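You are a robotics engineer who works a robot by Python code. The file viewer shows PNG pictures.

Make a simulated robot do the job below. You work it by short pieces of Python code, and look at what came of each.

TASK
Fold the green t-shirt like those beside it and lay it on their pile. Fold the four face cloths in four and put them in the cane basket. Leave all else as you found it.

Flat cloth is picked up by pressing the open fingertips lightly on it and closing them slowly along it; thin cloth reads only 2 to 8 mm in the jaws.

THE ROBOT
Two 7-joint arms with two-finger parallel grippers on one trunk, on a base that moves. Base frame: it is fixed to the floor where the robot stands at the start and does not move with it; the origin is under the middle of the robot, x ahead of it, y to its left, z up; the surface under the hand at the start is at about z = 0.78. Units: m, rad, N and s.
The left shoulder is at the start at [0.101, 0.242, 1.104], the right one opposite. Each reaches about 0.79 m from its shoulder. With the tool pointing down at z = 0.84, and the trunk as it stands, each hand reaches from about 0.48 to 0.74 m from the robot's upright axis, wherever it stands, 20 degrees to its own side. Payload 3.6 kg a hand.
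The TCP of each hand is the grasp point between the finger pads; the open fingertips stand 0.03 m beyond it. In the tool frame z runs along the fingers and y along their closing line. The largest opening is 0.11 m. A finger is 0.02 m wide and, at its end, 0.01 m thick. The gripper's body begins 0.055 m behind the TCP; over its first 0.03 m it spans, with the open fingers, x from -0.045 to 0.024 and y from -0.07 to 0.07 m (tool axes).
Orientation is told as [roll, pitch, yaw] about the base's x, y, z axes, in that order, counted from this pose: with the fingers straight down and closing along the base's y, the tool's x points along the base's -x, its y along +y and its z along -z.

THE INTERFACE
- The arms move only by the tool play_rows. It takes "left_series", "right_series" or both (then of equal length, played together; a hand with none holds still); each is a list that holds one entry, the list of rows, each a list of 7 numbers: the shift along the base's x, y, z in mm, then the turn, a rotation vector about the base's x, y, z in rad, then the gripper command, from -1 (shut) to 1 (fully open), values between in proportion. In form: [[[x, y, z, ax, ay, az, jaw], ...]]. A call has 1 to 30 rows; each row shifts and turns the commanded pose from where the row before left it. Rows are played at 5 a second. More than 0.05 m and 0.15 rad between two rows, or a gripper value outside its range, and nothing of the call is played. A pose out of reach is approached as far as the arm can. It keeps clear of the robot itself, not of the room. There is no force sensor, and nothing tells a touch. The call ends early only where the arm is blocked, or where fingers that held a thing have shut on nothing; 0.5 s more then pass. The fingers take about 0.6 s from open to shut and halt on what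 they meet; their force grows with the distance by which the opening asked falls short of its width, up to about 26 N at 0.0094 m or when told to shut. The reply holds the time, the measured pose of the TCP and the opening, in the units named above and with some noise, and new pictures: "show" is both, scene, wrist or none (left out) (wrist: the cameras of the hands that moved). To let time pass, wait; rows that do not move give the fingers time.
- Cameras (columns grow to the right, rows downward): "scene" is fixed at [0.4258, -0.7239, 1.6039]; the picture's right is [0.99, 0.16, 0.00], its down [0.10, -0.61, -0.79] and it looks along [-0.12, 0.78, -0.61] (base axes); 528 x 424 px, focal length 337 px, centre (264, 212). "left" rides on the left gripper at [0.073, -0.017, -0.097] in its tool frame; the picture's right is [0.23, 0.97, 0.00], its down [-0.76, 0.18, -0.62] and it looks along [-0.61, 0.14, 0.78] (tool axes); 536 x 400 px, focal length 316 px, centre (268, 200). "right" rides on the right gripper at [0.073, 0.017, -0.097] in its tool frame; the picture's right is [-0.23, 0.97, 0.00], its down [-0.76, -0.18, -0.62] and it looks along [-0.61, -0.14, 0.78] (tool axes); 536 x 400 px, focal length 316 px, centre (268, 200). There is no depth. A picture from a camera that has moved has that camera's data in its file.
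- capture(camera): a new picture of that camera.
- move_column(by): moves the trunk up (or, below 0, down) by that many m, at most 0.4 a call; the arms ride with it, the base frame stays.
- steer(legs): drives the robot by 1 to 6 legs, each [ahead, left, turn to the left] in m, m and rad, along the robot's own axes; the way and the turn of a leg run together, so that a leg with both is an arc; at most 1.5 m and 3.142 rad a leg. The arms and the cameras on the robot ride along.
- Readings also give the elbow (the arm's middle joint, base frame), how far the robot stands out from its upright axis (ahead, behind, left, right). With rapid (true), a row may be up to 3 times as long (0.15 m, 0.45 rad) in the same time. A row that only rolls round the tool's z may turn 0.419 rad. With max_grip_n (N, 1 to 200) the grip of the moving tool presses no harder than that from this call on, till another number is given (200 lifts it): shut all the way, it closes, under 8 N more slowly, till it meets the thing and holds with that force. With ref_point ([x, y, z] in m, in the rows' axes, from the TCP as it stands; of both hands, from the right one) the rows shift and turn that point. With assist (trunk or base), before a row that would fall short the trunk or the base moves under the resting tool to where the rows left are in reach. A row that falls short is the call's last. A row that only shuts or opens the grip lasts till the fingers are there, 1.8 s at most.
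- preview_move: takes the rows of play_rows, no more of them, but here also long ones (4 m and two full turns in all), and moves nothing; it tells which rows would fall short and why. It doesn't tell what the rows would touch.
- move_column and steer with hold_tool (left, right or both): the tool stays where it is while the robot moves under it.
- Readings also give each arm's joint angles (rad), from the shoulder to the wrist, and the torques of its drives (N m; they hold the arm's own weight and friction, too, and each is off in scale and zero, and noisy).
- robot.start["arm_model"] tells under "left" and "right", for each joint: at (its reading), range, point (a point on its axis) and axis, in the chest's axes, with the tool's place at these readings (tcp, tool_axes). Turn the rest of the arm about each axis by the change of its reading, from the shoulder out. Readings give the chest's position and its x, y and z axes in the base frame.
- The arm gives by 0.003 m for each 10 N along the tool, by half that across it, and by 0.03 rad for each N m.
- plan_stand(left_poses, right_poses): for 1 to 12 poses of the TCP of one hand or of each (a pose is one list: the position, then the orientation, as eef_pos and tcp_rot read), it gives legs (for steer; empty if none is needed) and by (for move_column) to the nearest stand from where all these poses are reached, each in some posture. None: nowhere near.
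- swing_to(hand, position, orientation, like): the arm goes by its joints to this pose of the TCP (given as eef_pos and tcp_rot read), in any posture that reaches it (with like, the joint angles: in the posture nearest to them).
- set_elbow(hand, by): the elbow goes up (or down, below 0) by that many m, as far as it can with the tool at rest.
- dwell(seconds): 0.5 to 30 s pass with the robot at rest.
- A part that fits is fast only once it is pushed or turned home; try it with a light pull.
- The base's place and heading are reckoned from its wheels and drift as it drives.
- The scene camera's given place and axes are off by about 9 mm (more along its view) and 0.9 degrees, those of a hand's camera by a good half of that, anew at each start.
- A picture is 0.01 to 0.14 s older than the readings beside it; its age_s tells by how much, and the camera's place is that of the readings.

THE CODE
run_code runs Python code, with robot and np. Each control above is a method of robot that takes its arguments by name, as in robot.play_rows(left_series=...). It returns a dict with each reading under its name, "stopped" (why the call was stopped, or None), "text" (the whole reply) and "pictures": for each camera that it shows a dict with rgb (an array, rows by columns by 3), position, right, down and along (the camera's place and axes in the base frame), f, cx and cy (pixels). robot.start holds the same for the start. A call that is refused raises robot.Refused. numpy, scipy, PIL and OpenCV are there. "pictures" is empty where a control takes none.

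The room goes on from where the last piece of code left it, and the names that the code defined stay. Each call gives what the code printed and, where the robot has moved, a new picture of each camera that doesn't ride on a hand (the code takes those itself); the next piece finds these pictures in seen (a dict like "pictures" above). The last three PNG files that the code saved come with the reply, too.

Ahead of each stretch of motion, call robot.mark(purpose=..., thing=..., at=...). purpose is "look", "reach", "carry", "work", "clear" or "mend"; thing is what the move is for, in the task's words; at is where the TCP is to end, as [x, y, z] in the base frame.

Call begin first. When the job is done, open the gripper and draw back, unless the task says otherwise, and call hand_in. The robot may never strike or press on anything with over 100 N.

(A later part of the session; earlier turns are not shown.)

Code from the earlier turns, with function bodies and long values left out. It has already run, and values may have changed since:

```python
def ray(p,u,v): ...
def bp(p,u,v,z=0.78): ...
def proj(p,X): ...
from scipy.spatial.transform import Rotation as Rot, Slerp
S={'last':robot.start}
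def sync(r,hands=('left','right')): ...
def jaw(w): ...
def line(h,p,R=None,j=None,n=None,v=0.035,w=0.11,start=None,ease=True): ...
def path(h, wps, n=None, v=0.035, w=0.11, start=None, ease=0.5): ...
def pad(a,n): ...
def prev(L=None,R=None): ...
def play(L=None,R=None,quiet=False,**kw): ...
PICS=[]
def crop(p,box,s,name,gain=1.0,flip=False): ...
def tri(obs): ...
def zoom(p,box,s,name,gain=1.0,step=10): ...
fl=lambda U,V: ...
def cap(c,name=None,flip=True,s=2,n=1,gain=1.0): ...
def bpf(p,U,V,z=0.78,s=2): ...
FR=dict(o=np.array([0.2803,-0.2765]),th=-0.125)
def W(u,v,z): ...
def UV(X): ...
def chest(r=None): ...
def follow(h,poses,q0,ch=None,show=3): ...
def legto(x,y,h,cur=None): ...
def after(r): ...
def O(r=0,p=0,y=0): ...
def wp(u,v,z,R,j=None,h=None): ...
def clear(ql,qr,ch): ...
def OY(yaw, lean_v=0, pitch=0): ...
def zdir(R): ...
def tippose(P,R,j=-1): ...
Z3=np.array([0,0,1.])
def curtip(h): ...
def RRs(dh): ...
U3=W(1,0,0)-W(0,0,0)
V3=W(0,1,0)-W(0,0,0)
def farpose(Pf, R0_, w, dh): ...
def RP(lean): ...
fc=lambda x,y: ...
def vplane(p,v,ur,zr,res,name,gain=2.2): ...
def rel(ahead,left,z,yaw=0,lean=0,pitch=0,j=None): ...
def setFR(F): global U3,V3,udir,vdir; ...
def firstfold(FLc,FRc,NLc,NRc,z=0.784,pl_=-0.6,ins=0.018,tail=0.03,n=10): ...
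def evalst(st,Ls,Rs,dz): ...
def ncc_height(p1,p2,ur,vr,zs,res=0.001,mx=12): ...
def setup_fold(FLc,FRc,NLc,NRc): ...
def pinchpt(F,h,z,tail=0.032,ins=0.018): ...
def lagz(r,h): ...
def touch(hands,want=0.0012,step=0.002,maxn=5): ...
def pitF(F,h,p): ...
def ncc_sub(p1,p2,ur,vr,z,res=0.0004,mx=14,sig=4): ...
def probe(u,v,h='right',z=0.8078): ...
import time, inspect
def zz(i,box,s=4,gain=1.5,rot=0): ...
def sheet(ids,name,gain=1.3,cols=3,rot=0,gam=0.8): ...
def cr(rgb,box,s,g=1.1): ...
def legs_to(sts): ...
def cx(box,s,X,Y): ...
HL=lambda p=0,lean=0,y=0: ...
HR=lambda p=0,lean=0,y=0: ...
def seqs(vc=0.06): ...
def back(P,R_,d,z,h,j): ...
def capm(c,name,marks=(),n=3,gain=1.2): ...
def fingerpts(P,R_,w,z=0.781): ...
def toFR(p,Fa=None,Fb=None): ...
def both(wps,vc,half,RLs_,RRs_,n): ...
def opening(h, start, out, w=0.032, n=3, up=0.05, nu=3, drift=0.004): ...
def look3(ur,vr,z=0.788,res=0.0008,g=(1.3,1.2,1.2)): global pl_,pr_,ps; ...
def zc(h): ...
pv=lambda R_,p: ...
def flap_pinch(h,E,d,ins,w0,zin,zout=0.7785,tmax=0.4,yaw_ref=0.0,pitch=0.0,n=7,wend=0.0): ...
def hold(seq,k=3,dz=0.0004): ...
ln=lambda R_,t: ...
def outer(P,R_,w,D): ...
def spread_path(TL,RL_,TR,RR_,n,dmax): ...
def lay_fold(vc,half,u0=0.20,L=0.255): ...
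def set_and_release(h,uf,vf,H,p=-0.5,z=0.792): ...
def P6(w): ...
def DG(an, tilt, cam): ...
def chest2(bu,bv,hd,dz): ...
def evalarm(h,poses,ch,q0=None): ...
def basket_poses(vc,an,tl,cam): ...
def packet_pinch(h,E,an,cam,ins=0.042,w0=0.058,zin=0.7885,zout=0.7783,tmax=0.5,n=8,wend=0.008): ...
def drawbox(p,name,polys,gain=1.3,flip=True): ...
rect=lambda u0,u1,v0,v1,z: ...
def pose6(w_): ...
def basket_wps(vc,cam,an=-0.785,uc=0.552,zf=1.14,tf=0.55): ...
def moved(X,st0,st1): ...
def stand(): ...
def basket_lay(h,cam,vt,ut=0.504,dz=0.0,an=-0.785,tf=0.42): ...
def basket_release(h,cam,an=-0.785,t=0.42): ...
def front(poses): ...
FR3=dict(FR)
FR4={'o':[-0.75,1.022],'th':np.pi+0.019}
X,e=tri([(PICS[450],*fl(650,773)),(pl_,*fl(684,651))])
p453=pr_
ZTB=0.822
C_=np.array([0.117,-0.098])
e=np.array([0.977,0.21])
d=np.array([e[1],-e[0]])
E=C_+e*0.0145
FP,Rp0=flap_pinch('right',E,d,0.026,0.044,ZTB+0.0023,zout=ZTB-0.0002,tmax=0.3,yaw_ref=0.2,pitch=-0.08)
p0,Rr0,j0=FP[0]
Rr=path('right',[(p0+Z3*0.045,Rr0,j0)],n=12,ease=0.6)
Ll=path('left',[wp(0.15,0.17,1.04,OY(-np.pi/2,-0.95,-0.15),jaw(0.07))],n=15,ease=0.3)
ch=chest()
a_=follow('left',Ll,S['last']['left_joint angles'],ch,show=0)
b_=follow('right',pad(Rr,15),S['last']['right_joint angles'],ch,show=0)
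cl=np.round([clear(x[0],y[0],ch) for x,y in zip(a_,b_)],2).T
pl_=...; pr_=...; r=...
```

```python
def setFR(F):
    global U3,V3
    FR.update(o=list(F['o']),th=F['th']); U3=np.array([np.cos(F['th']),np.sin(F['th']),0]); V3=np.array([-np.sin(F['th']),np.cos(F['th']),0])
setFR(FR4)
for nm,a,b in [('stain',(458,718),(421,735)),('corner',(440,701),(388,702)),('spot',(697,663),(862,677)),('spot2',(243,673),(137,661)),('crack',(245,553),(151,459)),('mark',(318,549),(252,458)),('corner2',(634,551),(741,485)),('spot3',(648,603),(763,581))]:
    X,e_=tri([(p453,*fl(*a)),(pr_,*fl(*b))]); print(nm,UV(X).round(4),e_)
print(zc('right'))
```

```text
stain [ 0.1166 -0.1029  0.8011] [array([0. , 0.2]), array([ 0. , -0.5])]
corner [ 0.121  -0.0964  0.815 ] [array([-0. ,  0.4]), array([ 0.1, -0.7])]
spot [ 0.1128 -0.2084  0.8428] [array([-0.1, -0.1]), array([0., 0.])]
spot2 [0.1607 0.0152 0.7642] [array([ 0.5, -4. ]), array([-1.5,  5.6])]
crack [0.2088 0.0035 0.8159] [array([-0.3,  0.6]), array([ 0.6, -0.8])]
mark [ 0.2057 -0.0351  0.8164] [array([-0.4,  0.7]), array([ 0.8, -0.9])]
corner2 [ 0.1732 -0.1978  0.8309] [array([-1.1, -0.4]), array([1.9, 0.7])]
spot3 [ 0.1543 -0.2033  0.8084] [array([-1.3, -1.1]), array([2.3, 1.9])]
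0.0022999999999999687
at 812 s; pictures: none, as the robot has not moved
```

```python
sync(S['last']); p455=pr_
ZTB=0.813
C_=UV(bpf(pr_,388,702,0.816))[:2]; E2=UV(bpf(pr_,372,610,0.824))[:2]; e=(E2-C_)/np.linalg.norm(E2-C_); print(C_,E2,e)
d=np.array([e[1],-e[0]]); E=C_+e*0.016
FP,Rp0=flap_pinch('right',E,d,0.026,0.046,ZTB+0.0023,zout=ZTB-0.0002,tmax=0.3,yaw_ref=0.2,pitch=-0.08)
p0,Rr0,j0=FP[0]; print(UV(p0))
Rr=path('right',[(p0+Z3*0.027,Rr0,j0)],n=5,ease=0.6)
r=prev(None,Rr+FP)
if 'every row' in r['text']:
    r=play(None,Rr)
    pr_=capm('right','/tmp/r.png',gain=1.5,n=4)
```

```text
[ 0.121  -0.0967] [ 0.143  -0.0911] [0.9687 0.248 ]
[ 0.1345 -0.0947  0.847 ]
every row is in reach
t=813.0 stopped: None
  left [-0.8931  0.8244  1.0566] [ 0.255 -0.935  1.384] open 0.0712 cmd-meas [0. 0. 0.] elbow [-0.5921, 0.608, 1.1329]
  right [-0.8866  1.1136  0.8737] [-0.054 -0.077 -2.863] open 0.0443 cmd-meas [0.3 0.6 0.3] elbow [-0.7939, 1.3659, 1.1718]
  base [-0.3981, 1.1428, -3.138] chest [-0.4628, 1.1425, 1.1558]
pic 456 right [-0.811  1.113  0.96 ]
at 813 s; pictures: scene, r.png
```

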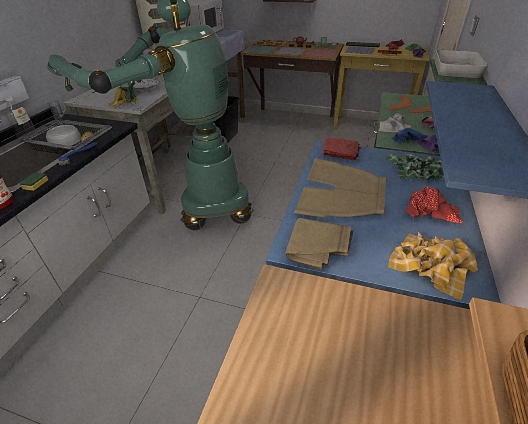

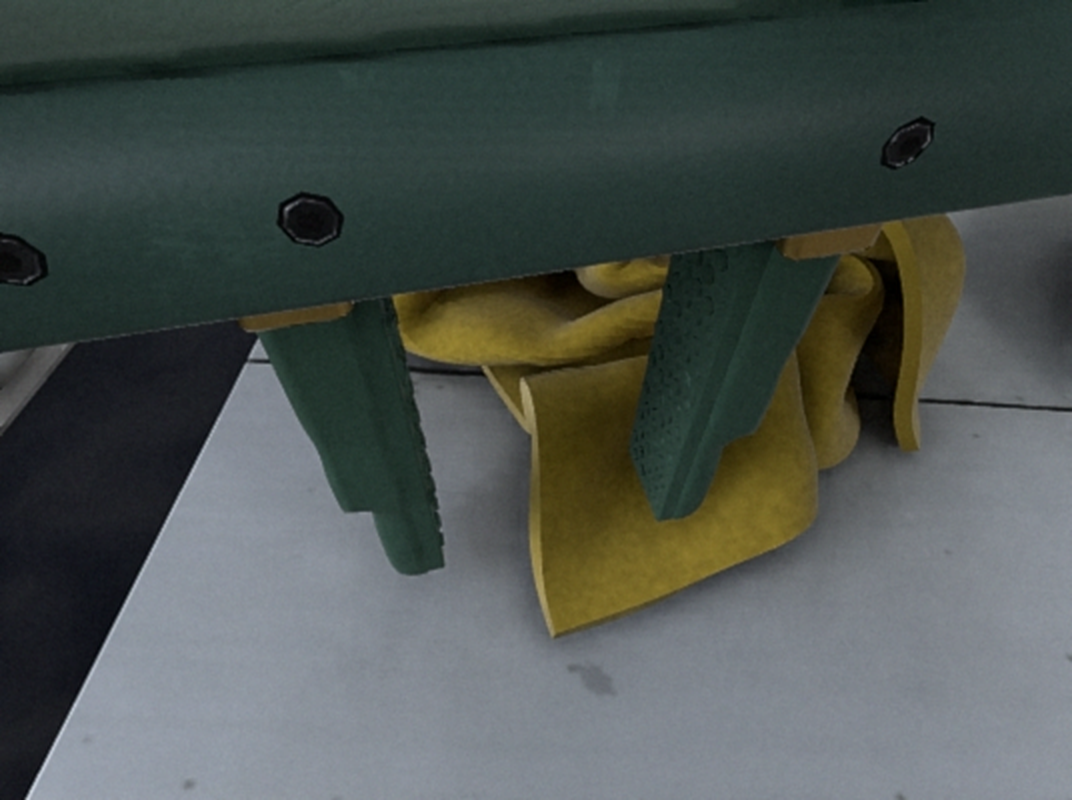

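```python
def blob(p,U,V,r=16):
    x,y=fl(U,V); g=np.asarray(p['rgb']).astype(float).mean(2); x0,y0=int(x)-r,int(y)-r; a=g[y0:y0+2*r,x0:x0+2*r]
    from scipy.ndimage import gaussian_filter
    w=np.clip(np.median(a)-gaussian_filter(a,0.8)-5,0,None); Y,X=np.mgrid[:2*r,:2*r]
    return (x0+0.5+(w*X).sum()/w.sum(),y0+0.5+(w*Y).sum()/w.sum())
a=blob(p455,421,735,13); b=blob(pr_,594,679,15); print(a,b)
X,e_=tri([(p455,*a),(pr_,*b)]); print('stain',UV(X).round(4),e_)
for nm,a,b in [('corner',(388,702),(553,638)),('crack',(151,459),(247,362)),('corner2',(741,485),(910,451)),('spot',(763,581),(946,552))]:
    X,e_=tri([(p455,*fl(*a)),(pr_,*fl(*b))]); print(nm,UV(X).round(4),e_)
print(S['last']['right_joint torques'])
```

```text
(np.float64(324.3415303675573), np.float64(32.324422817795494)) (np.float64(239.70456524687032), np.float64(61.621500263985155))
stain [ 0.1112 -0.1081  0.8205] [array([-0. , -0.2]), array([0. , 0.1])]
corner [ 0.1181 -0.0992  0.824 ] [array([-0.1, -0.6]), array([0.1, 0.6])]
crack [ 0.2052 -0.0011  0.8204] [array([-0.4, -0.5]), array([0.3, 0.6])]
corner2 [ 0.1774 -0.2014  0.8233] [array([-0.2, -0.5]), array([0.3, 0.5])]
spot [ 0.1473 -0.201   0.819 ] [array([-0.3, -0.8]), array([0.4, 0.8])]
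[16.76, 1.11, 6.96, -1.5, -0.05, -0.13, -0.04]
at 813 s; pictures: none, as the robot has not moved
```

```python
sync(S['last'])
ZTB=0.820
C_=UV(bpf(pr_,553,638,0.8235))[:2]; E2=UV(bpf(pr_,533,540,0.832))[:2]; e=(E2-C_)/np.linalg.norm(E2-C_); print(C_,E2,e)
d=np.array([e[1],-e[0]]); E=C_+e*0.016
FP,Rp0=flap_pinch('right',E,d,0.026,0.046,ZTB+0.002,zout=ZTB-0.0002,tmax=0.3,yaw_ref=0.2,pitch=-0.08,n=9)
p0,Rr0,j0=FP[0]; print(UV(p0))
Rr=path('right',[(p0+Z3*0.012,Rr0,j0),FP[0]],n=4,ease=0.6)
r=play(None,Rr); print(r['right_joint torques'])
pr_=capm('right','/tmp/r.png',gain=1.5,n=3)
```

```text
[ 0.118  -0.0993] [ 0.1373 -0.094 ] [0.9648 0.2631]
[ 0.1316 -0.0972  0.8539]
t=814.2 stopped: None
  left [-0.893   0.8243  1.0566] [ 0.255 -0.935  1.384] open 0.0712 cmd-meas [-0.1  0.1  0. ] elbow [-0.5921, 0.608, 1.1329]
  right [-0.8834  1.1161  0.8544] [-0.054 -0.077 -2.854] open 0.0444 cmd-meas [-0.   0.6 -0.5] elbow [-0.7951, 1.366, 1.1599]
  base [-0.3981, 1.1428, -3.138] chest [-0.4627, 1.1425, 1.1558]
[16.54, 1.11, 6.4, -0.93, -0.06, 0.06, 0.03]
pic 457 right [-0.808  1.116  0.941]
at 814 s; pictures: scene, r.png
```

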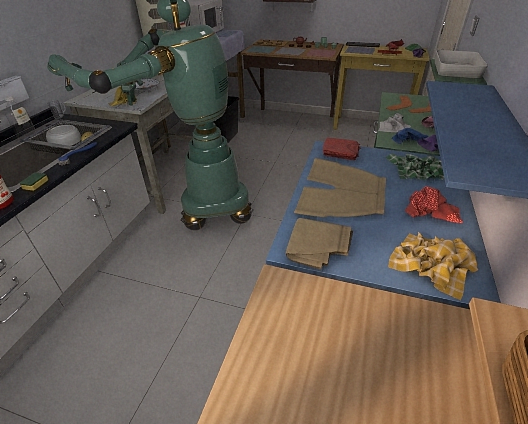

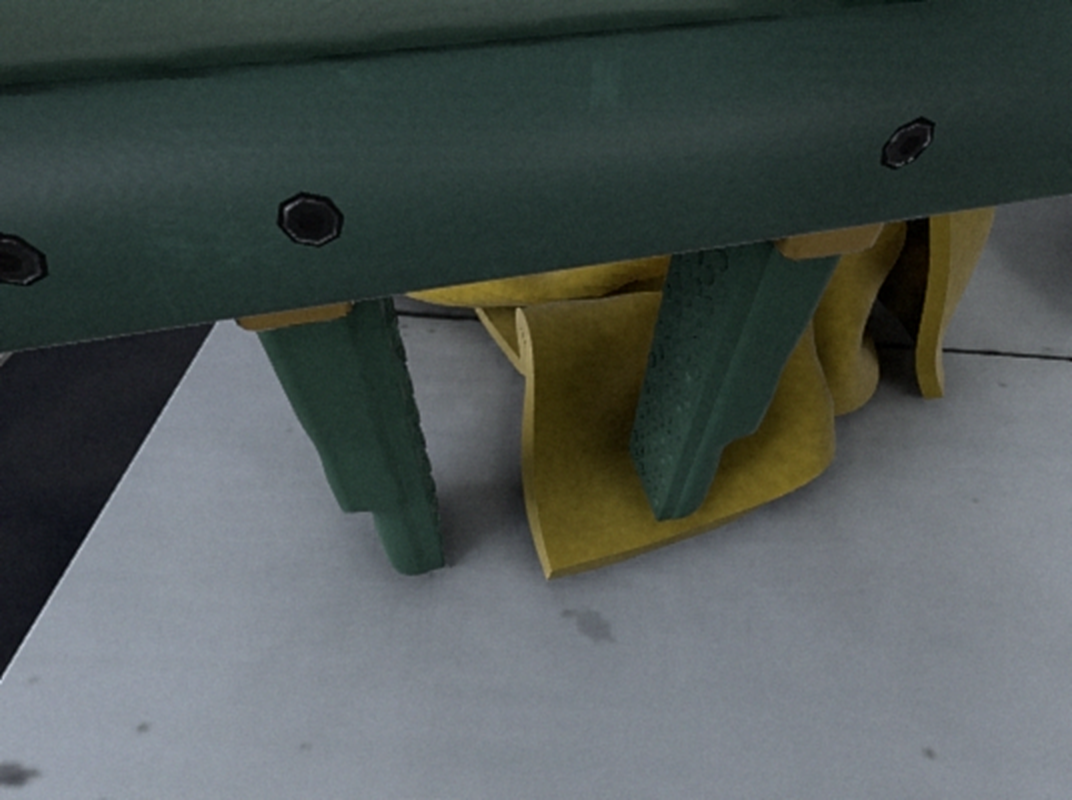

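```python
FP,Rp0=flap_pinch('right',E,d,0.026,0.046,ZTB+0.0005,zout=ZTB-0.0015,tmax=0.3,yaw_ref=0.2,pitch=-0.08,n=9)
r=play(None,hold(FP,3,0.0003),max_grip_n=200); print(r['right_joint torques']); pr_=capm('right','/tmp/r.png',gain=1.6)
```

```text
t=816.9 stopped: None
  left [-0.8926  0.8243  1.0567] [ 0.255 -0.935  1.384] open 0.0712 cmd-meas [-0.5  0.1 -0.1] elbow [-0.5921, 0.608, 1.1329]
  right [-0.888   1.1315  0.8535] [-0.295 -0.075 -2.831] open 0.003 cmd-meas [ 0.2  0.2 -0.4] elbow [-0.79, 1.3287, 1.1721]
  base [-0.3981, 1.1428, -3.138] chest [-0.4626, 1.1425, 1.1558]
[16.11, 2.36, 5.33, -2.21, -0.24, -0.4, -0.06]
pic 458 right [-0.807  1.113  0.932]
at 817 s; pictures: scene, r.png
```

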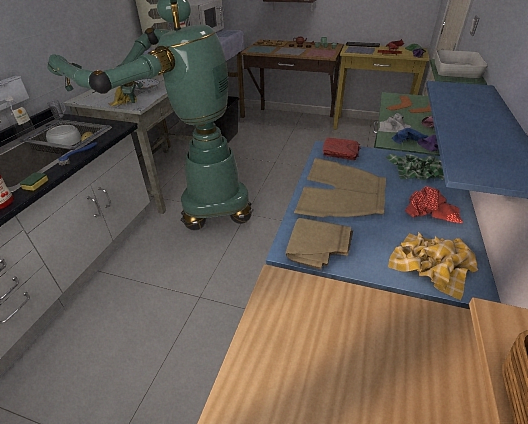

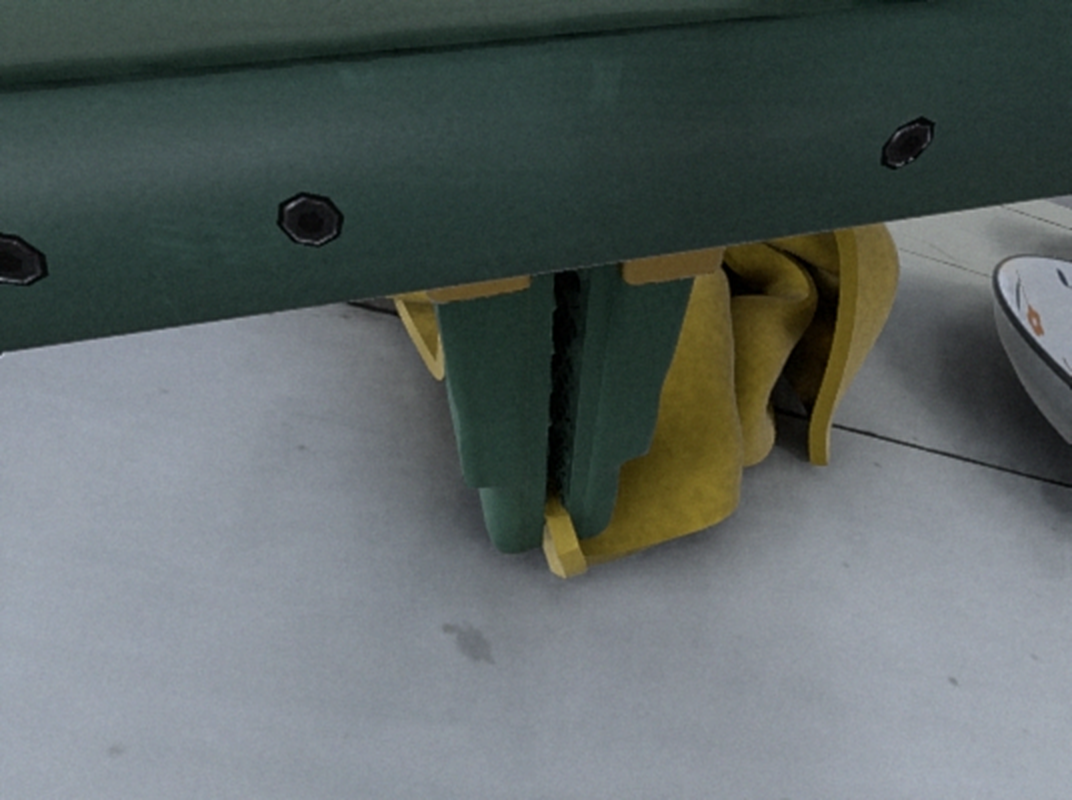

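```python
sync(S['last'])
Rr=path('right',[wp(0.145,-0.118,0.88,ln(OY(0.25,0,-0.12),-0.22),-1),wp(0.175,-0.125,1.0,ln(OY(0.05,0,-0.2),-0.1),-1),wp(0.19,-0.15,1.13,OY(-0.2,0,-0.27),-1),wp(0.19,-0.2,1.245,OY(-0.4,0,-0.33),-1)],n=19,ease=0.6)
r=prev(None,Rr)
if 'every row' in r['text']:
    robot.mark(purpose='carry',thing='yellow face cloth',at=[float(x) for x in Rr[-1][0]])
    r=play(None,Rr[:5],quiet=True,max_grip_n=15); print(r['right_opening']); pr_=capm('right','/tmp/r.png',gain=1.4,n=1)
    if r['right_opening']>0.002 and not r['stopped']:
        r=play(None,Rr[5:]); time.sleep(1)
        pl_=capm('left','/tmp/l.png',gain=1.5,n=1); pr_=capm('right','/tmp/r.png',gain=1.4,n=1)
```

```text
every row is in reach
0.0032
pic 459 right [-0.82   1.114  1.023]
t=822.0 stopped: None
  left [-0.8929  0.8245  1.0569] [ 0.254 -0.936  1.384] open 0.0712 cmd-meas [ 0.3 -0.2 -0.2] elbow [-0.5909, 0.6078, 1.1358]
  right [-0.9338  1.2186  1.273 ] [ 0.126 -0.305  2.739] open 0.0031 cmd-meas [-0.2 -0.1  0.4] elbow [-0.699, 1.4369, 1.3719]
  base [-0.3981, 1.1428, -3.138] chest [-0.4634, 1.1423, 1.155]
pic 460 left [-0.876  0.704  1.055]
pic 461 right [-0.852  1.178  1.343]
at 824 s; pictures: scene, l.png, r.png
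```

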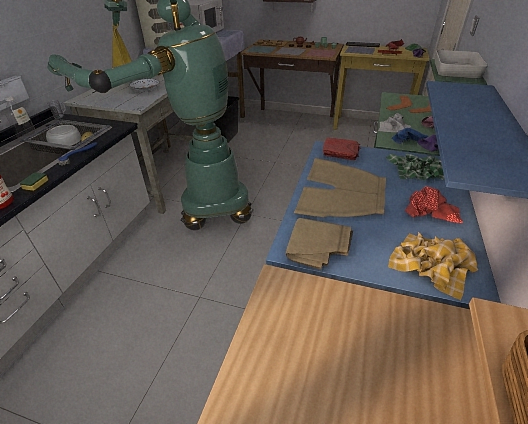

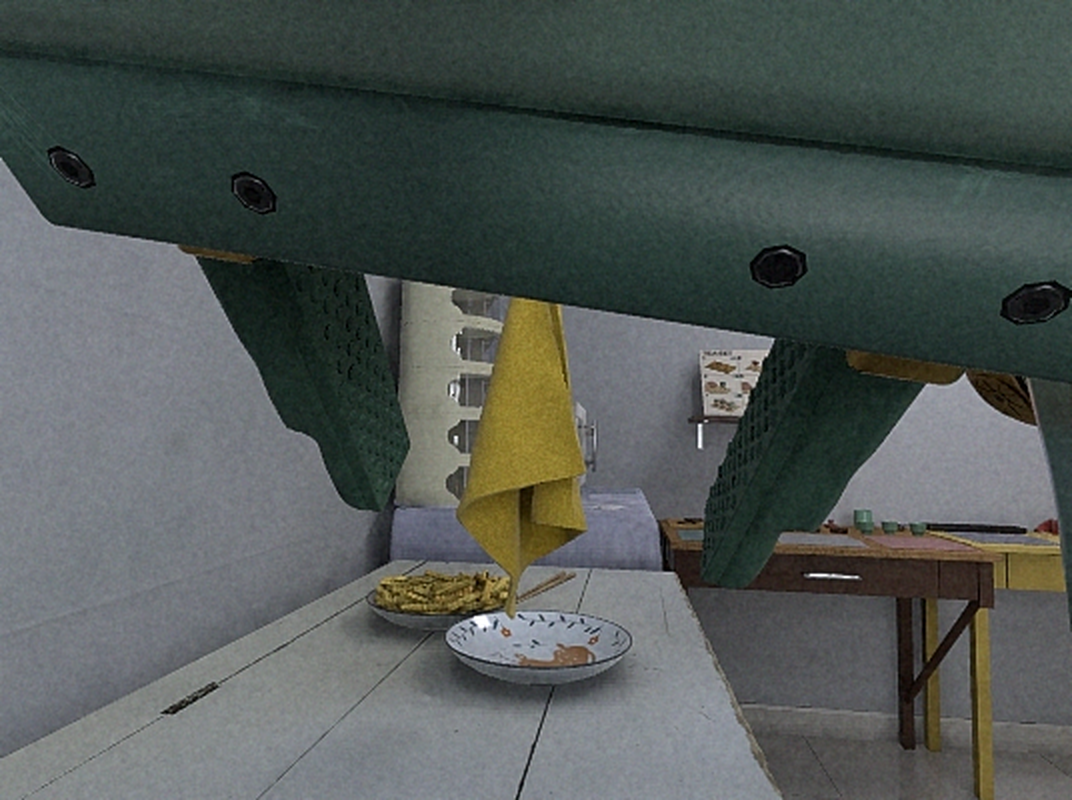

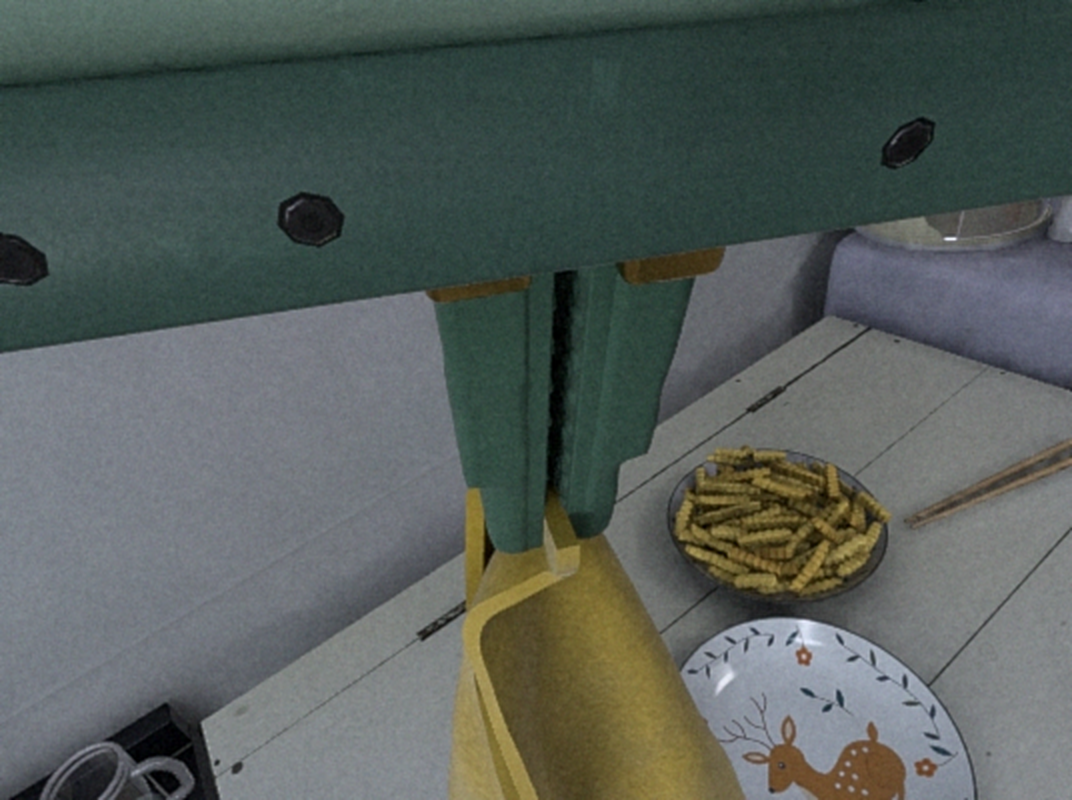

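```python
setFR(FR3); sc=toFR(cap('scene',n=3)); zoom(sc,(160,170,270,240),9,'/tmp/z1.png',1.6,step=10); zoom(sc,(30,0,170,110),7,'/tmp/z2.png',1.5,step=10)
print('odo',stand()); 
for h in ('left','right'): print(h,UV(curtip(h)),proj(sc,curtip(h))[0])
for px,z in [((193,229),0),((243,222),0),((216,213),0.1)]: print(UV(bp(sc,*px,z)))
```

```text
pic 462 scene [ 0.426 -0.719  1.598]
odo (np.float64(-0.7790633449383085), np.float64(1.333189848020985), -3.0712036732051033)
left [-1.2559  1.0065  1.0395] [77.9417 82.5082]
right [-1.3286  1.3722  1.245 ] [99.9547 24.4618]
[-0.8311  1.1588  0.    ]
[-0.5131  1.3337 -0.    ]
[-0.6866  1.2627  0.1   ]
at 827 s; pictures: z1.png, z2.png
```

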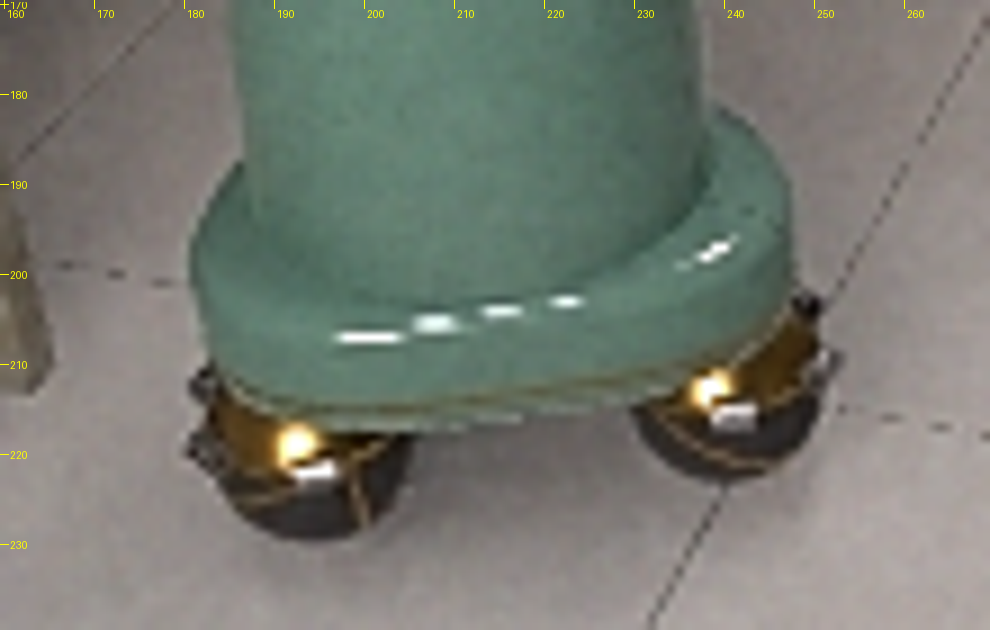

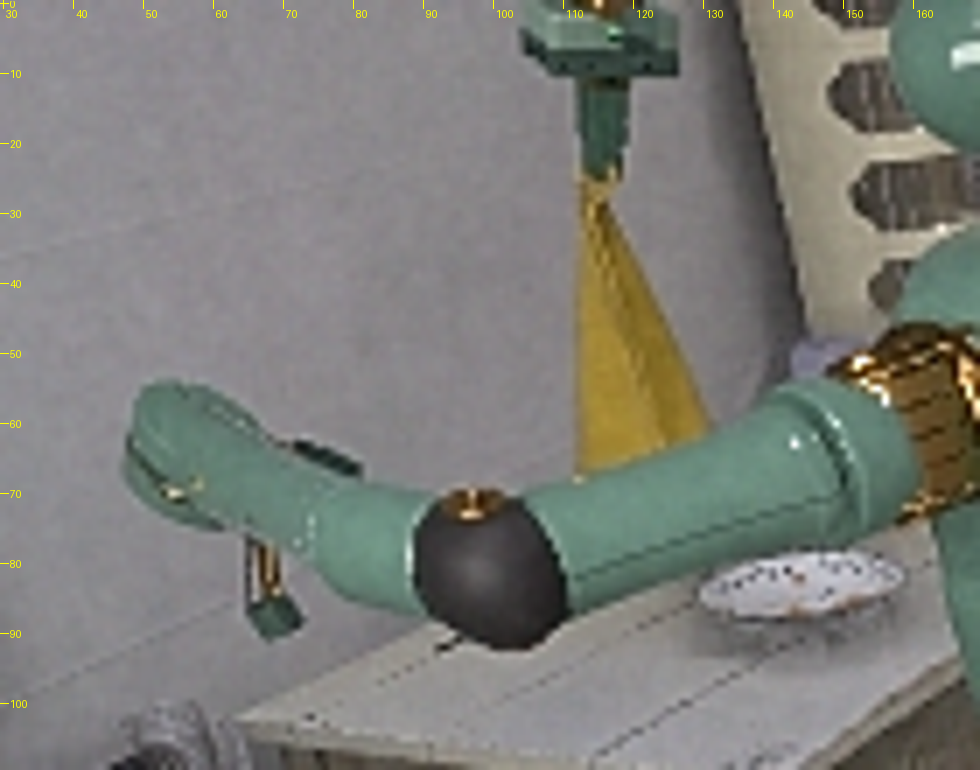

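```python
FR5={'o':[0.327,-0.181],'th':0.019}; setFR(FR5); print(stand())
def legs_to2(sts):
    cur=list(S['last']['robot x, y, heading']); out=[]
    for (u,v,h) in sts:
        b=W(u,v,0); hh=FR['th']+h; hh=cur[2]+(hh-cur[2]+np.pi)%(2*np.pi)-np.pi
        out.append([float(x) for x in legto(b[0],b[1],hh,cur)]); cur=[b[0],b[1],hh]
    return out
legs=legs_to2([(-0.56,1.22,2.85),(-0.52,0.45,1.45),(-0.40,0.02,0.0)]); print(np.round(legs,3))
robot.mark(purpose='carry',thing='yellow face cloth',at=[float(x) for x in W(0.2,-0.1,1.22)])
r=robot.steer(legs=legs); S['last']=r; after(r); print(stand())
pl_=capm('left','/tmp/l.png',gain=1.4,n=1); pr_=capm('right','/tmp/r.png',gain=1.2,n=1); ps=cap('scene','/tmp/s.png',n=1)
```

```text
(np.float64(-0.699818436683994), np.float64(1.3373371323930143), -3.157)
[[-0.157  0.095 -0.276]
 [-0.724  0.422 -1.4  ]
 [-0.214 -0.439 -1.45 ]]
t=837.6 stopped: None
  left [0.4291 0.1218 1.0566] [ 0.253 -0.936 -1.812] open 0.0712 cmd-meas [0. 0. 0.] elbow [0.14, 0.3541, 1.136]
  right [ 0.4487 -0.274   1.2727] [ 0.126 -0.306 -0.457] open 0.003 cmd-meas [0. 0. 0.] elbow [0.202, -0.4789, 1.3719]
  base [-0.0796, -0.1699, -0.053] chest [-0.0174, -0.1718, 1.1549]
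(np.float64(-0.40631572359674933), np.float64(0.018822931707095848), -0.072)
pic 463 left [0.419 0.243 1.055]
pic 464 right [ 0.369 -0.229  1.343]
pic 465 scene [ 0.426 -0.719  1.598]
at 839 s; pictures: scene, l.png, r.png, s.png
```

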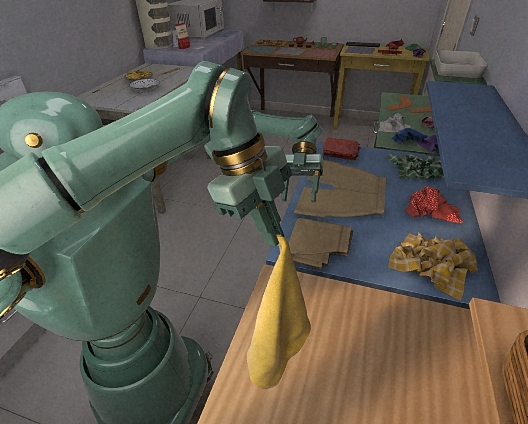

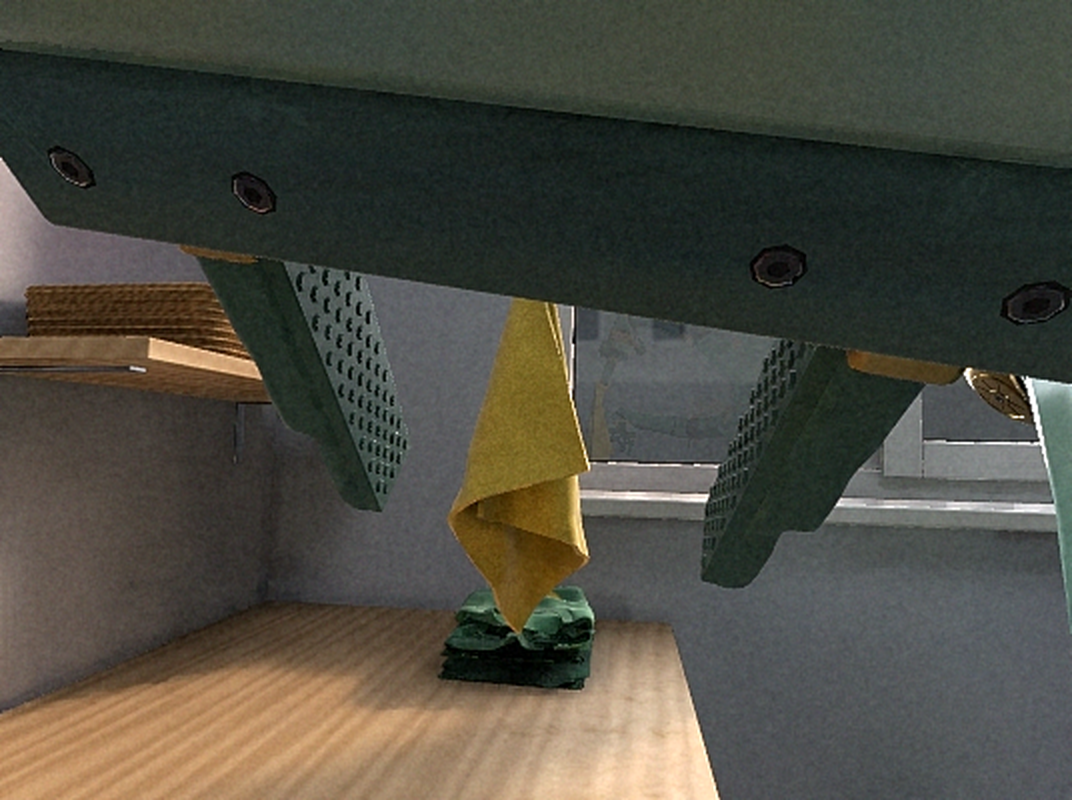

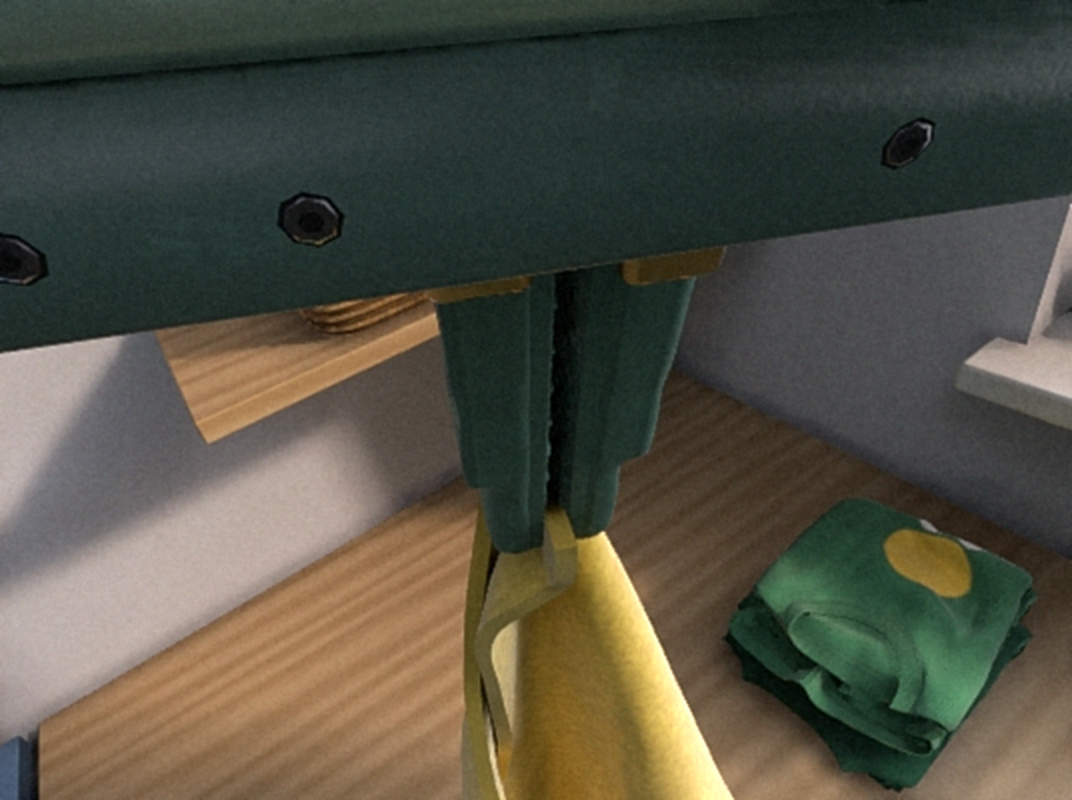

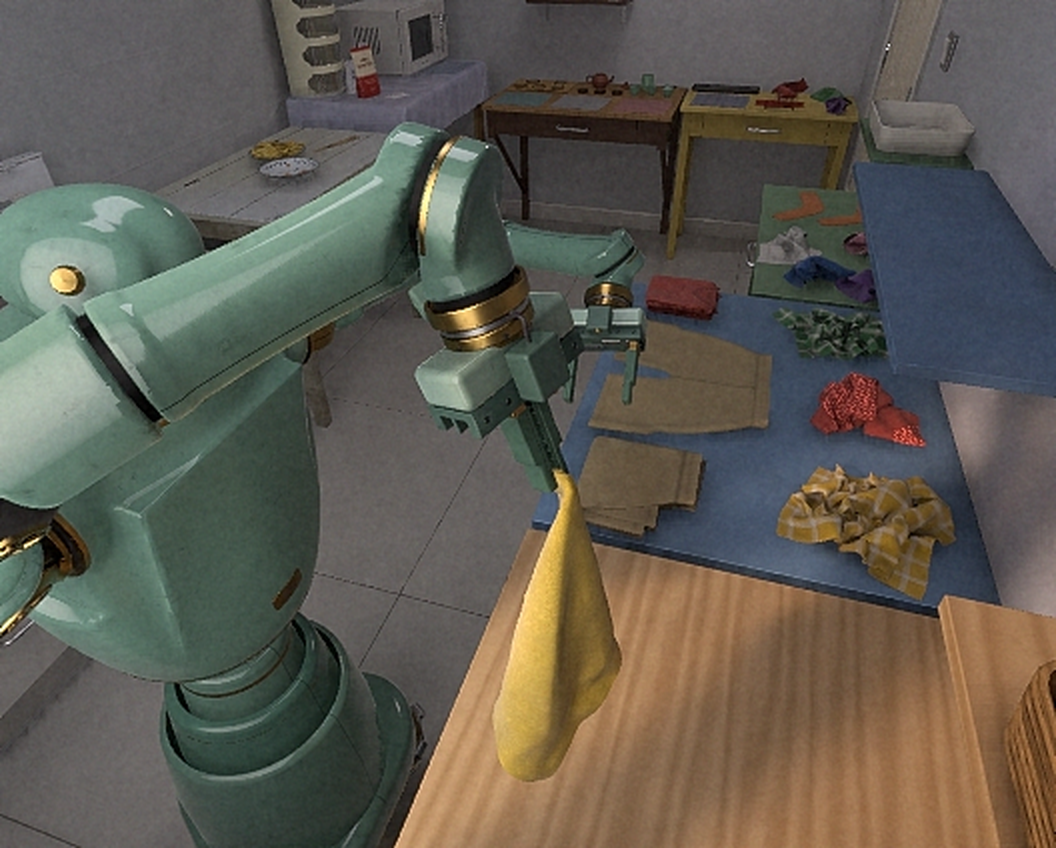

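```python
def refUV(i,px,z):
    setFR(FR3); return UV(bpf(PICS[i],*px,z))[:2]
A=[];B=[]
# references from pictures taken in the former frame
ref={'shelfNL':np.array([0.421,0.012]),'farL':refUV(397,(372,378),0.7785),'farR':refUV(404,(700,378),0.7785),'shelfNL2':refUV(404,(22,556),1.131),'nearR':refUV(396,(818,620),0.7785)}
print(ref)
Xs,e_=tri([(pl_,*fl(150,337)),(pr_,*fl(197,420))]); print(Xs,e_)
obs=[(Xs[:2],ref['shelfNL']),(bpf(pr_,197,420,1.131)[:2],ref['shelfNL2']),(bpf(pr_,40,722,0.7785)[:2],ref['farL']),(bpf(pr_,675,370,0.7785)[:2],ref['farR']),(bpf(pl_,672,625,0.7785)[:2],ref['nearR'])]
from scipy.optimize import least_squares
def res(x): 
    c,s=np.cos(x[2]),np.sin(x[2]); return np.concatenate([np.array([x[0]+c*b[0]-s*b[1],x[1]+s*b[0]+c*b[1]])-a for a,b in obs])
s_=least_squares(res,[0.3,-0.2,0]); print(s_.x,res(s_.x).round(3))
FR6={'o':list(s_.x[:2]),'th':float(s_.x[2])}; setFR(FR6); print(stand())
for h in ('left','right'): print(h,UV(curtip(h)))
sc=toFR(PICS[465]); print(proj(sc,curtip('right'))[0]*2, UV(bpf(pl_,718,797,0.7785)),UV(bpf(pl_,672,625,0.7785)))
```

```text
{'shelfNL': array([0.421, 0.012]), 'farL': array([0.661, 0.325]), 'farR': array([ 0.669 , -0.5767]), 'shelfNL2': array([0.4427, 0.0199]), 'nearR': array([-0.0279, -0.5703])}
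[ 0.7788 -0.2193  1.1339] [array([3.4, 5.2]), array([-6.4, -4.1])]
[ 0.3545 -0.2013 -0.072 ] [-0.004 -0.    -0.006  0.001 -0.001 -0.003  0.019 -0.008 -0.008  0.01 ]
(np.float64(-0.43523935750619036), np.float64(8.666402263860992e-05), 0.01899060576979158)
left [0.0546 0.3033 1.0394]
right [ 0.1089 -0.0656  1.2443]
[554.8361 487.3244] [-0.0336 -0.0934  0.7785] [-0.0192 -0.5795  0.7785]
at 839 s; pictures: none, as the robot has not moved
```

```python
time.sleep(2.5)
pl_=cap('left',n=1); ps=toFR(cap('scene',n=1)); pr_=cap('right',n=1)
box=(215,70,330,260); crop(pl_,box,6,'/tmp/z1.png',gain=1.8,flip=True)
zoom(ps,(230,220,330,400),6,'/tmp/z2.png',1.1); crop(pr_,(170,0,330,170),6,'/tmp/z3.png',1.3,True)
```

```text
pic 466 left [0.419 0.243 1.055]
pic 467 scene [ 0.426 -0.719  1.598]
pic 468 right [ 0.369 -0.229  1.343]
at 842 s; pictures: z1.png, z2.png, z3.png
```

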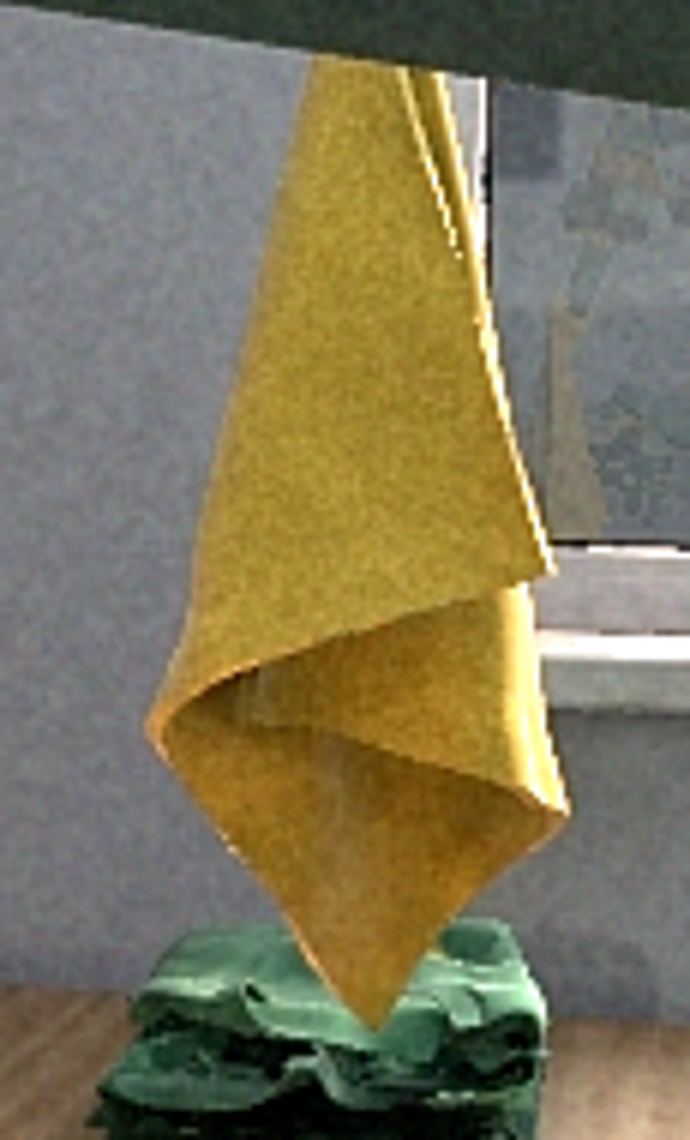

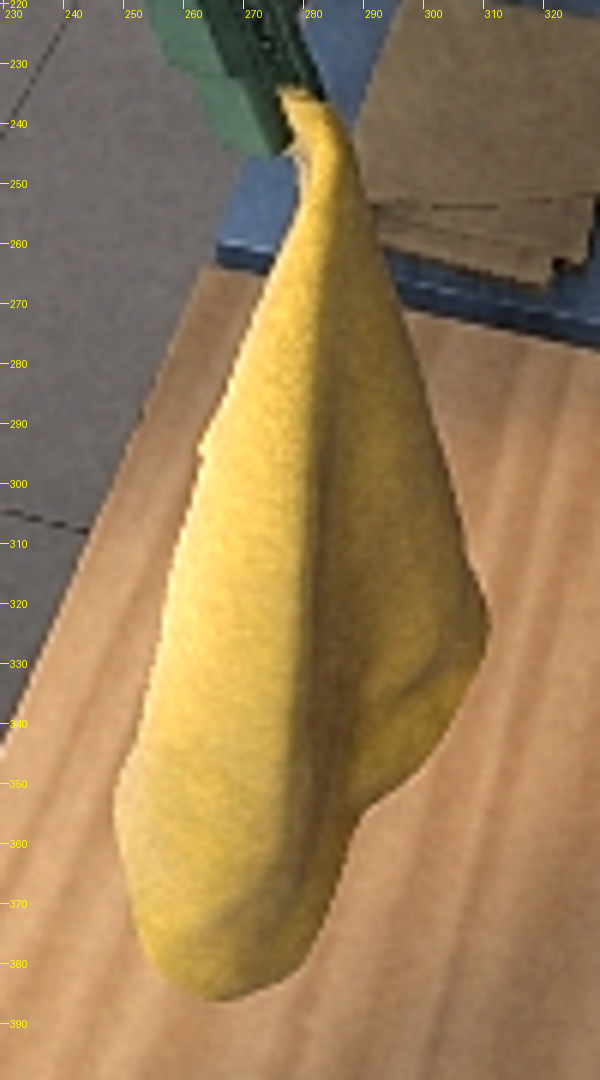

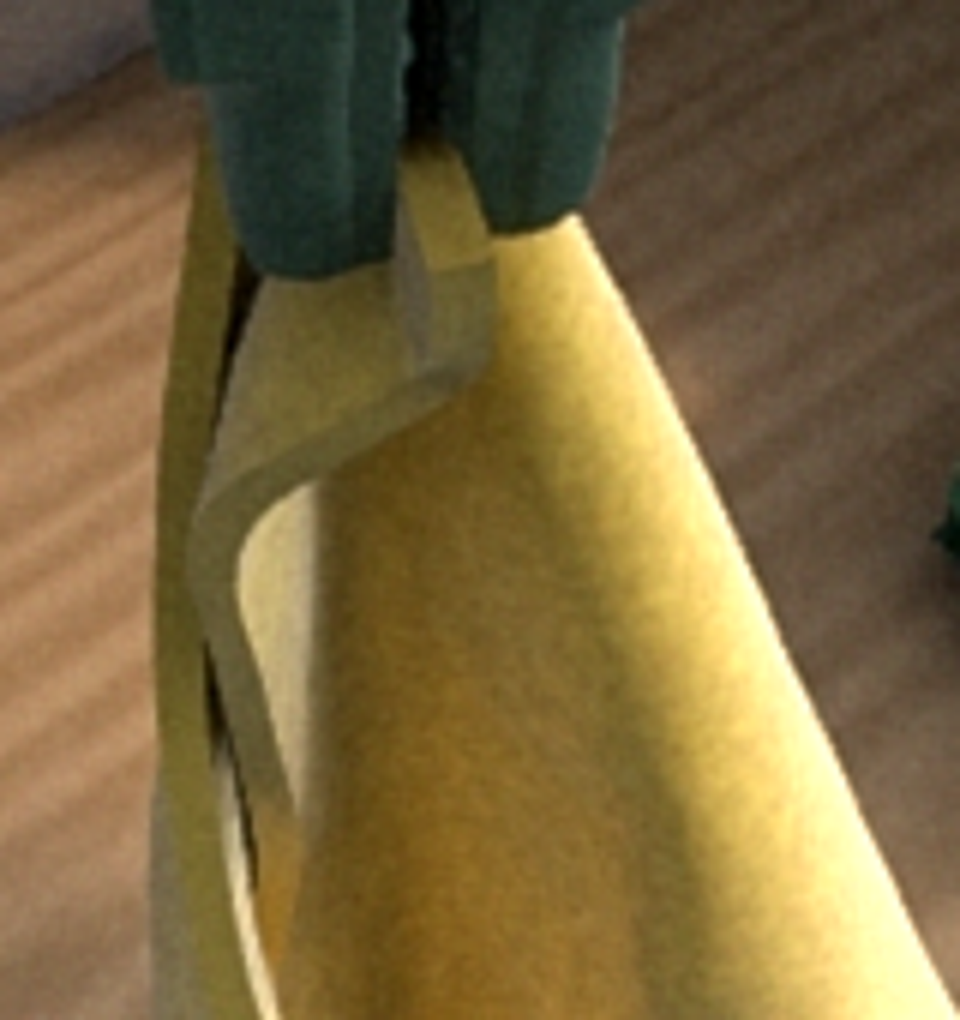

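```python
G=curtip('right')
for nm,a,b in [('F1',(552,573),(262.8,294.5)),('fold',(150,730),(311,325)),('fold2',(568,812),(249,355))]:
    X,e_=tri([(pl_,*cx(box,6,*a)),(ps,*b)]); print(nm,UV(X).round(4),e_,np.linalg.norm(X-G).round(3),(UV(X)-UV(G)).round(3))
for v in (0.03,0.01,-0.01,-0.03):
    o=pl_['position']; dd=ray(pl_,*cx(box,6,552,573)); t=(v-UV(o)[1])/(dd@V3); Y=o+t*dd; print(UV(Y).round(3),np.linalg.norm(Y-G).round(3),proj(ps,Y)[0].round(1))
print(S['last']['right_joint angles'],S['last']["right joints allow a turn about the tool's z of"])
```

```text
F1 [ 0.0657 -0.0084  1.0356] [array([ 0.2, -0. ]), array([-0.1, -0. ])] 0.221 [-0.043  0.057 -0.209]
fold [ 0.1692 -0.0212  0.9912] [array([1.6, 0.2]), array([-1.2,  0.1])] 0.264 [ 0.06   0.044 -0.253]
fold2 [ 0.0657 -0.1034  0.9638] [array([ 0.1, -0. ]), array([-0.1, -0. ])] 0.286 [-0.043 -0.038 -0.28 ]
[0.063 0.03  1.037] 0.233 [266.7 279.6]
[0.064 0.01  1.036] 0.226 [264.6 287.2]
[ 0.066 -0.01   1.036] 0.22 [262.4 295.1]
[ 0.067 -0.03   1.035] 0.217 [260.2 303.3]
Traceback (most recent call last):
  File "code339", line 6, in <module>
    print(S['last']['right_joint angles'],S['last']["right joints allow a turn about the tool's z of"])
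                                          ~~~~~~~~~^^^^^^^^^^^^^^^^^^^^^^^^^^^^^^^^^^^^^^^^^^^^^^^^^^^
KeyError: "right joints allow a turn about the tool's z of"
at 842 s; pictures: none, as the robot has not moved
```

```python
sync(S['last'])
F1=W(0.0657,-0.0084,1.0356); G=curtip('right'); ang=-0.68; Rz=Rot.from_euler('z',ang); G1=W(0.125,-0.075,1.24)
Fp=G1+Rz.apply(F1-G); print(UV(Fp))
RLg=O(0,-1.3,-0.88); zd=zdir(RLg); upv=-RLg.apply([-1,0,0]); Gp=Fp+zd*0.021+upv*0.016
Rr=path('right',[tippose(G1,OY(-0.4+0.019+ang,0,-0.33))],n=16,ease=1.0)
Ll=path('left',[tippose(Gp-zd*0.075,RLg,jaw(0.04))],n=16,ease=0.6)
r=prev(Ll+line('left',tippose(Gp,RLg)[0],RLg,n=3,start=Ll[-1]),Rr)
ch=chest(); a_=follow('left',Ll,S['last']['left_joint angles'],ch,show=8); b_=follow('right',Rr,S['last']['right_joint angles'],ch,show=8)
print(np.round([clear(x[0],y[0],ch) for x,y in zip(a_,b_)][::3],2))
```

```text
[ 0.1274 -0.0033  1.0313]
every row is in reach
0 [0.43 0.11 1.06] err 0.000 marg 0.08 j5 [ 1.36  1.28 -1.05  1.66  2.78 -1.51 -0.89] [0.14 0.35 1.12]
8 [ 0.43 -0.04  1.06] err 0.000 marg 0.44 j4 [ 0.92  0.98 -0.58  2.07  1.95 -1.02 -0.2 ] [0.17 0.31 1.03]
15 [ 0.44 -0.15  1.07] err 0.000 marg 0.32 j4 [ 0.96  0.64 -0.75  2.2   1.07 -1.    0.6 ] [0.22 0.23 0.98]
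0 [ 0.45 -0.27  1.27] err 0.000 marg 0.24 j5 [ 2.44  0.28 -1.63  1.26  2.62 -2.13  2.12] [ 0.22 -0.48  1.35]
8 [ 0.46 -0.28  1.27] err 0.000 marg 0.27 j5 [ 2.39  0.28 -1.57  1.23  2.59 -2.19  2.54] [ 0.23 -0.49  1.34]
15 [ 0.46 -0.28  1.27] err 0.000 marg 0.25 j5 [ 2.46  0.27 -1.71  1.21  2.61 -2.06  2.7 ] [ 0.22 -0.48  1.35]
[[0.37 0.24]
 [0.34 0.24]
 [0.29 0.24]
 [0.23 0.23]
 [0.19 0.21]
 [0.17 0.18]]
at 844 s; pictures: scene
```

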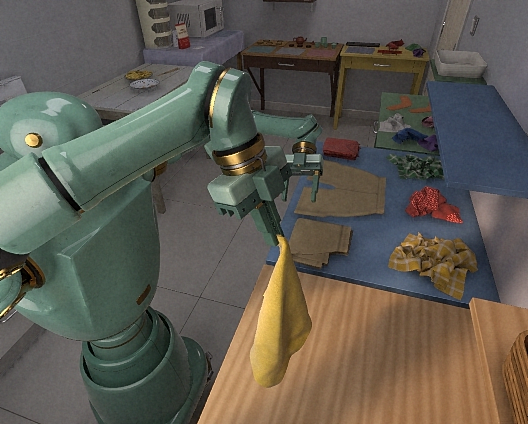

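```python
robot.mark(purpose='reach',thing='yellow face cloth',at=[float(x) for x in tippose(Gp,RLg)[0]])
r=play(Ll,Rr); time.sleep(2.5)
pl_=capm('left','/tmp/l.png',[Fp,Gp],gain=1.4,n=1); ps=toFR(cap('scene',n=1)); pr_=capm('right','/tmp/r.png',[Fp],gain=1.1,n=1)
zoom(ps,(230,220,350,400),6,'/tmp/z2.png',1.1); print(proj(ps,Fp)[0])
```

```text
t=848.2 stopped: None
  left [ 0.4364 -0.1515  1.0697] [ 0.015 -1.297 -0.967] open 0.0413 cmd-meas [ 0.5  0.2 -0.5] elbow [0.242, 0.2691, 1.0761]
  right [ 0.4638 -0.2848  1.2687] [ 0.288 -0.164 -1.155] open 0.003 cmd-meas [ 0.3  0.4 -0.3] elbow [0.197, -0.4718, 1.3789]
  base [-0.0796, -0.1699, -0.053] chest [-0.0176, -0.1722, 1.1553]
pic 469 left [ 0.359 -0.066  1.029]
pic 470 scene [ 0.426 -0.719  1.598]
pic 471 right [ 0.422 -0.215  1.35 ]
[292.5888 300.9803]
at 849 s; pictures: scene, l.png, r.png, z2.png
```

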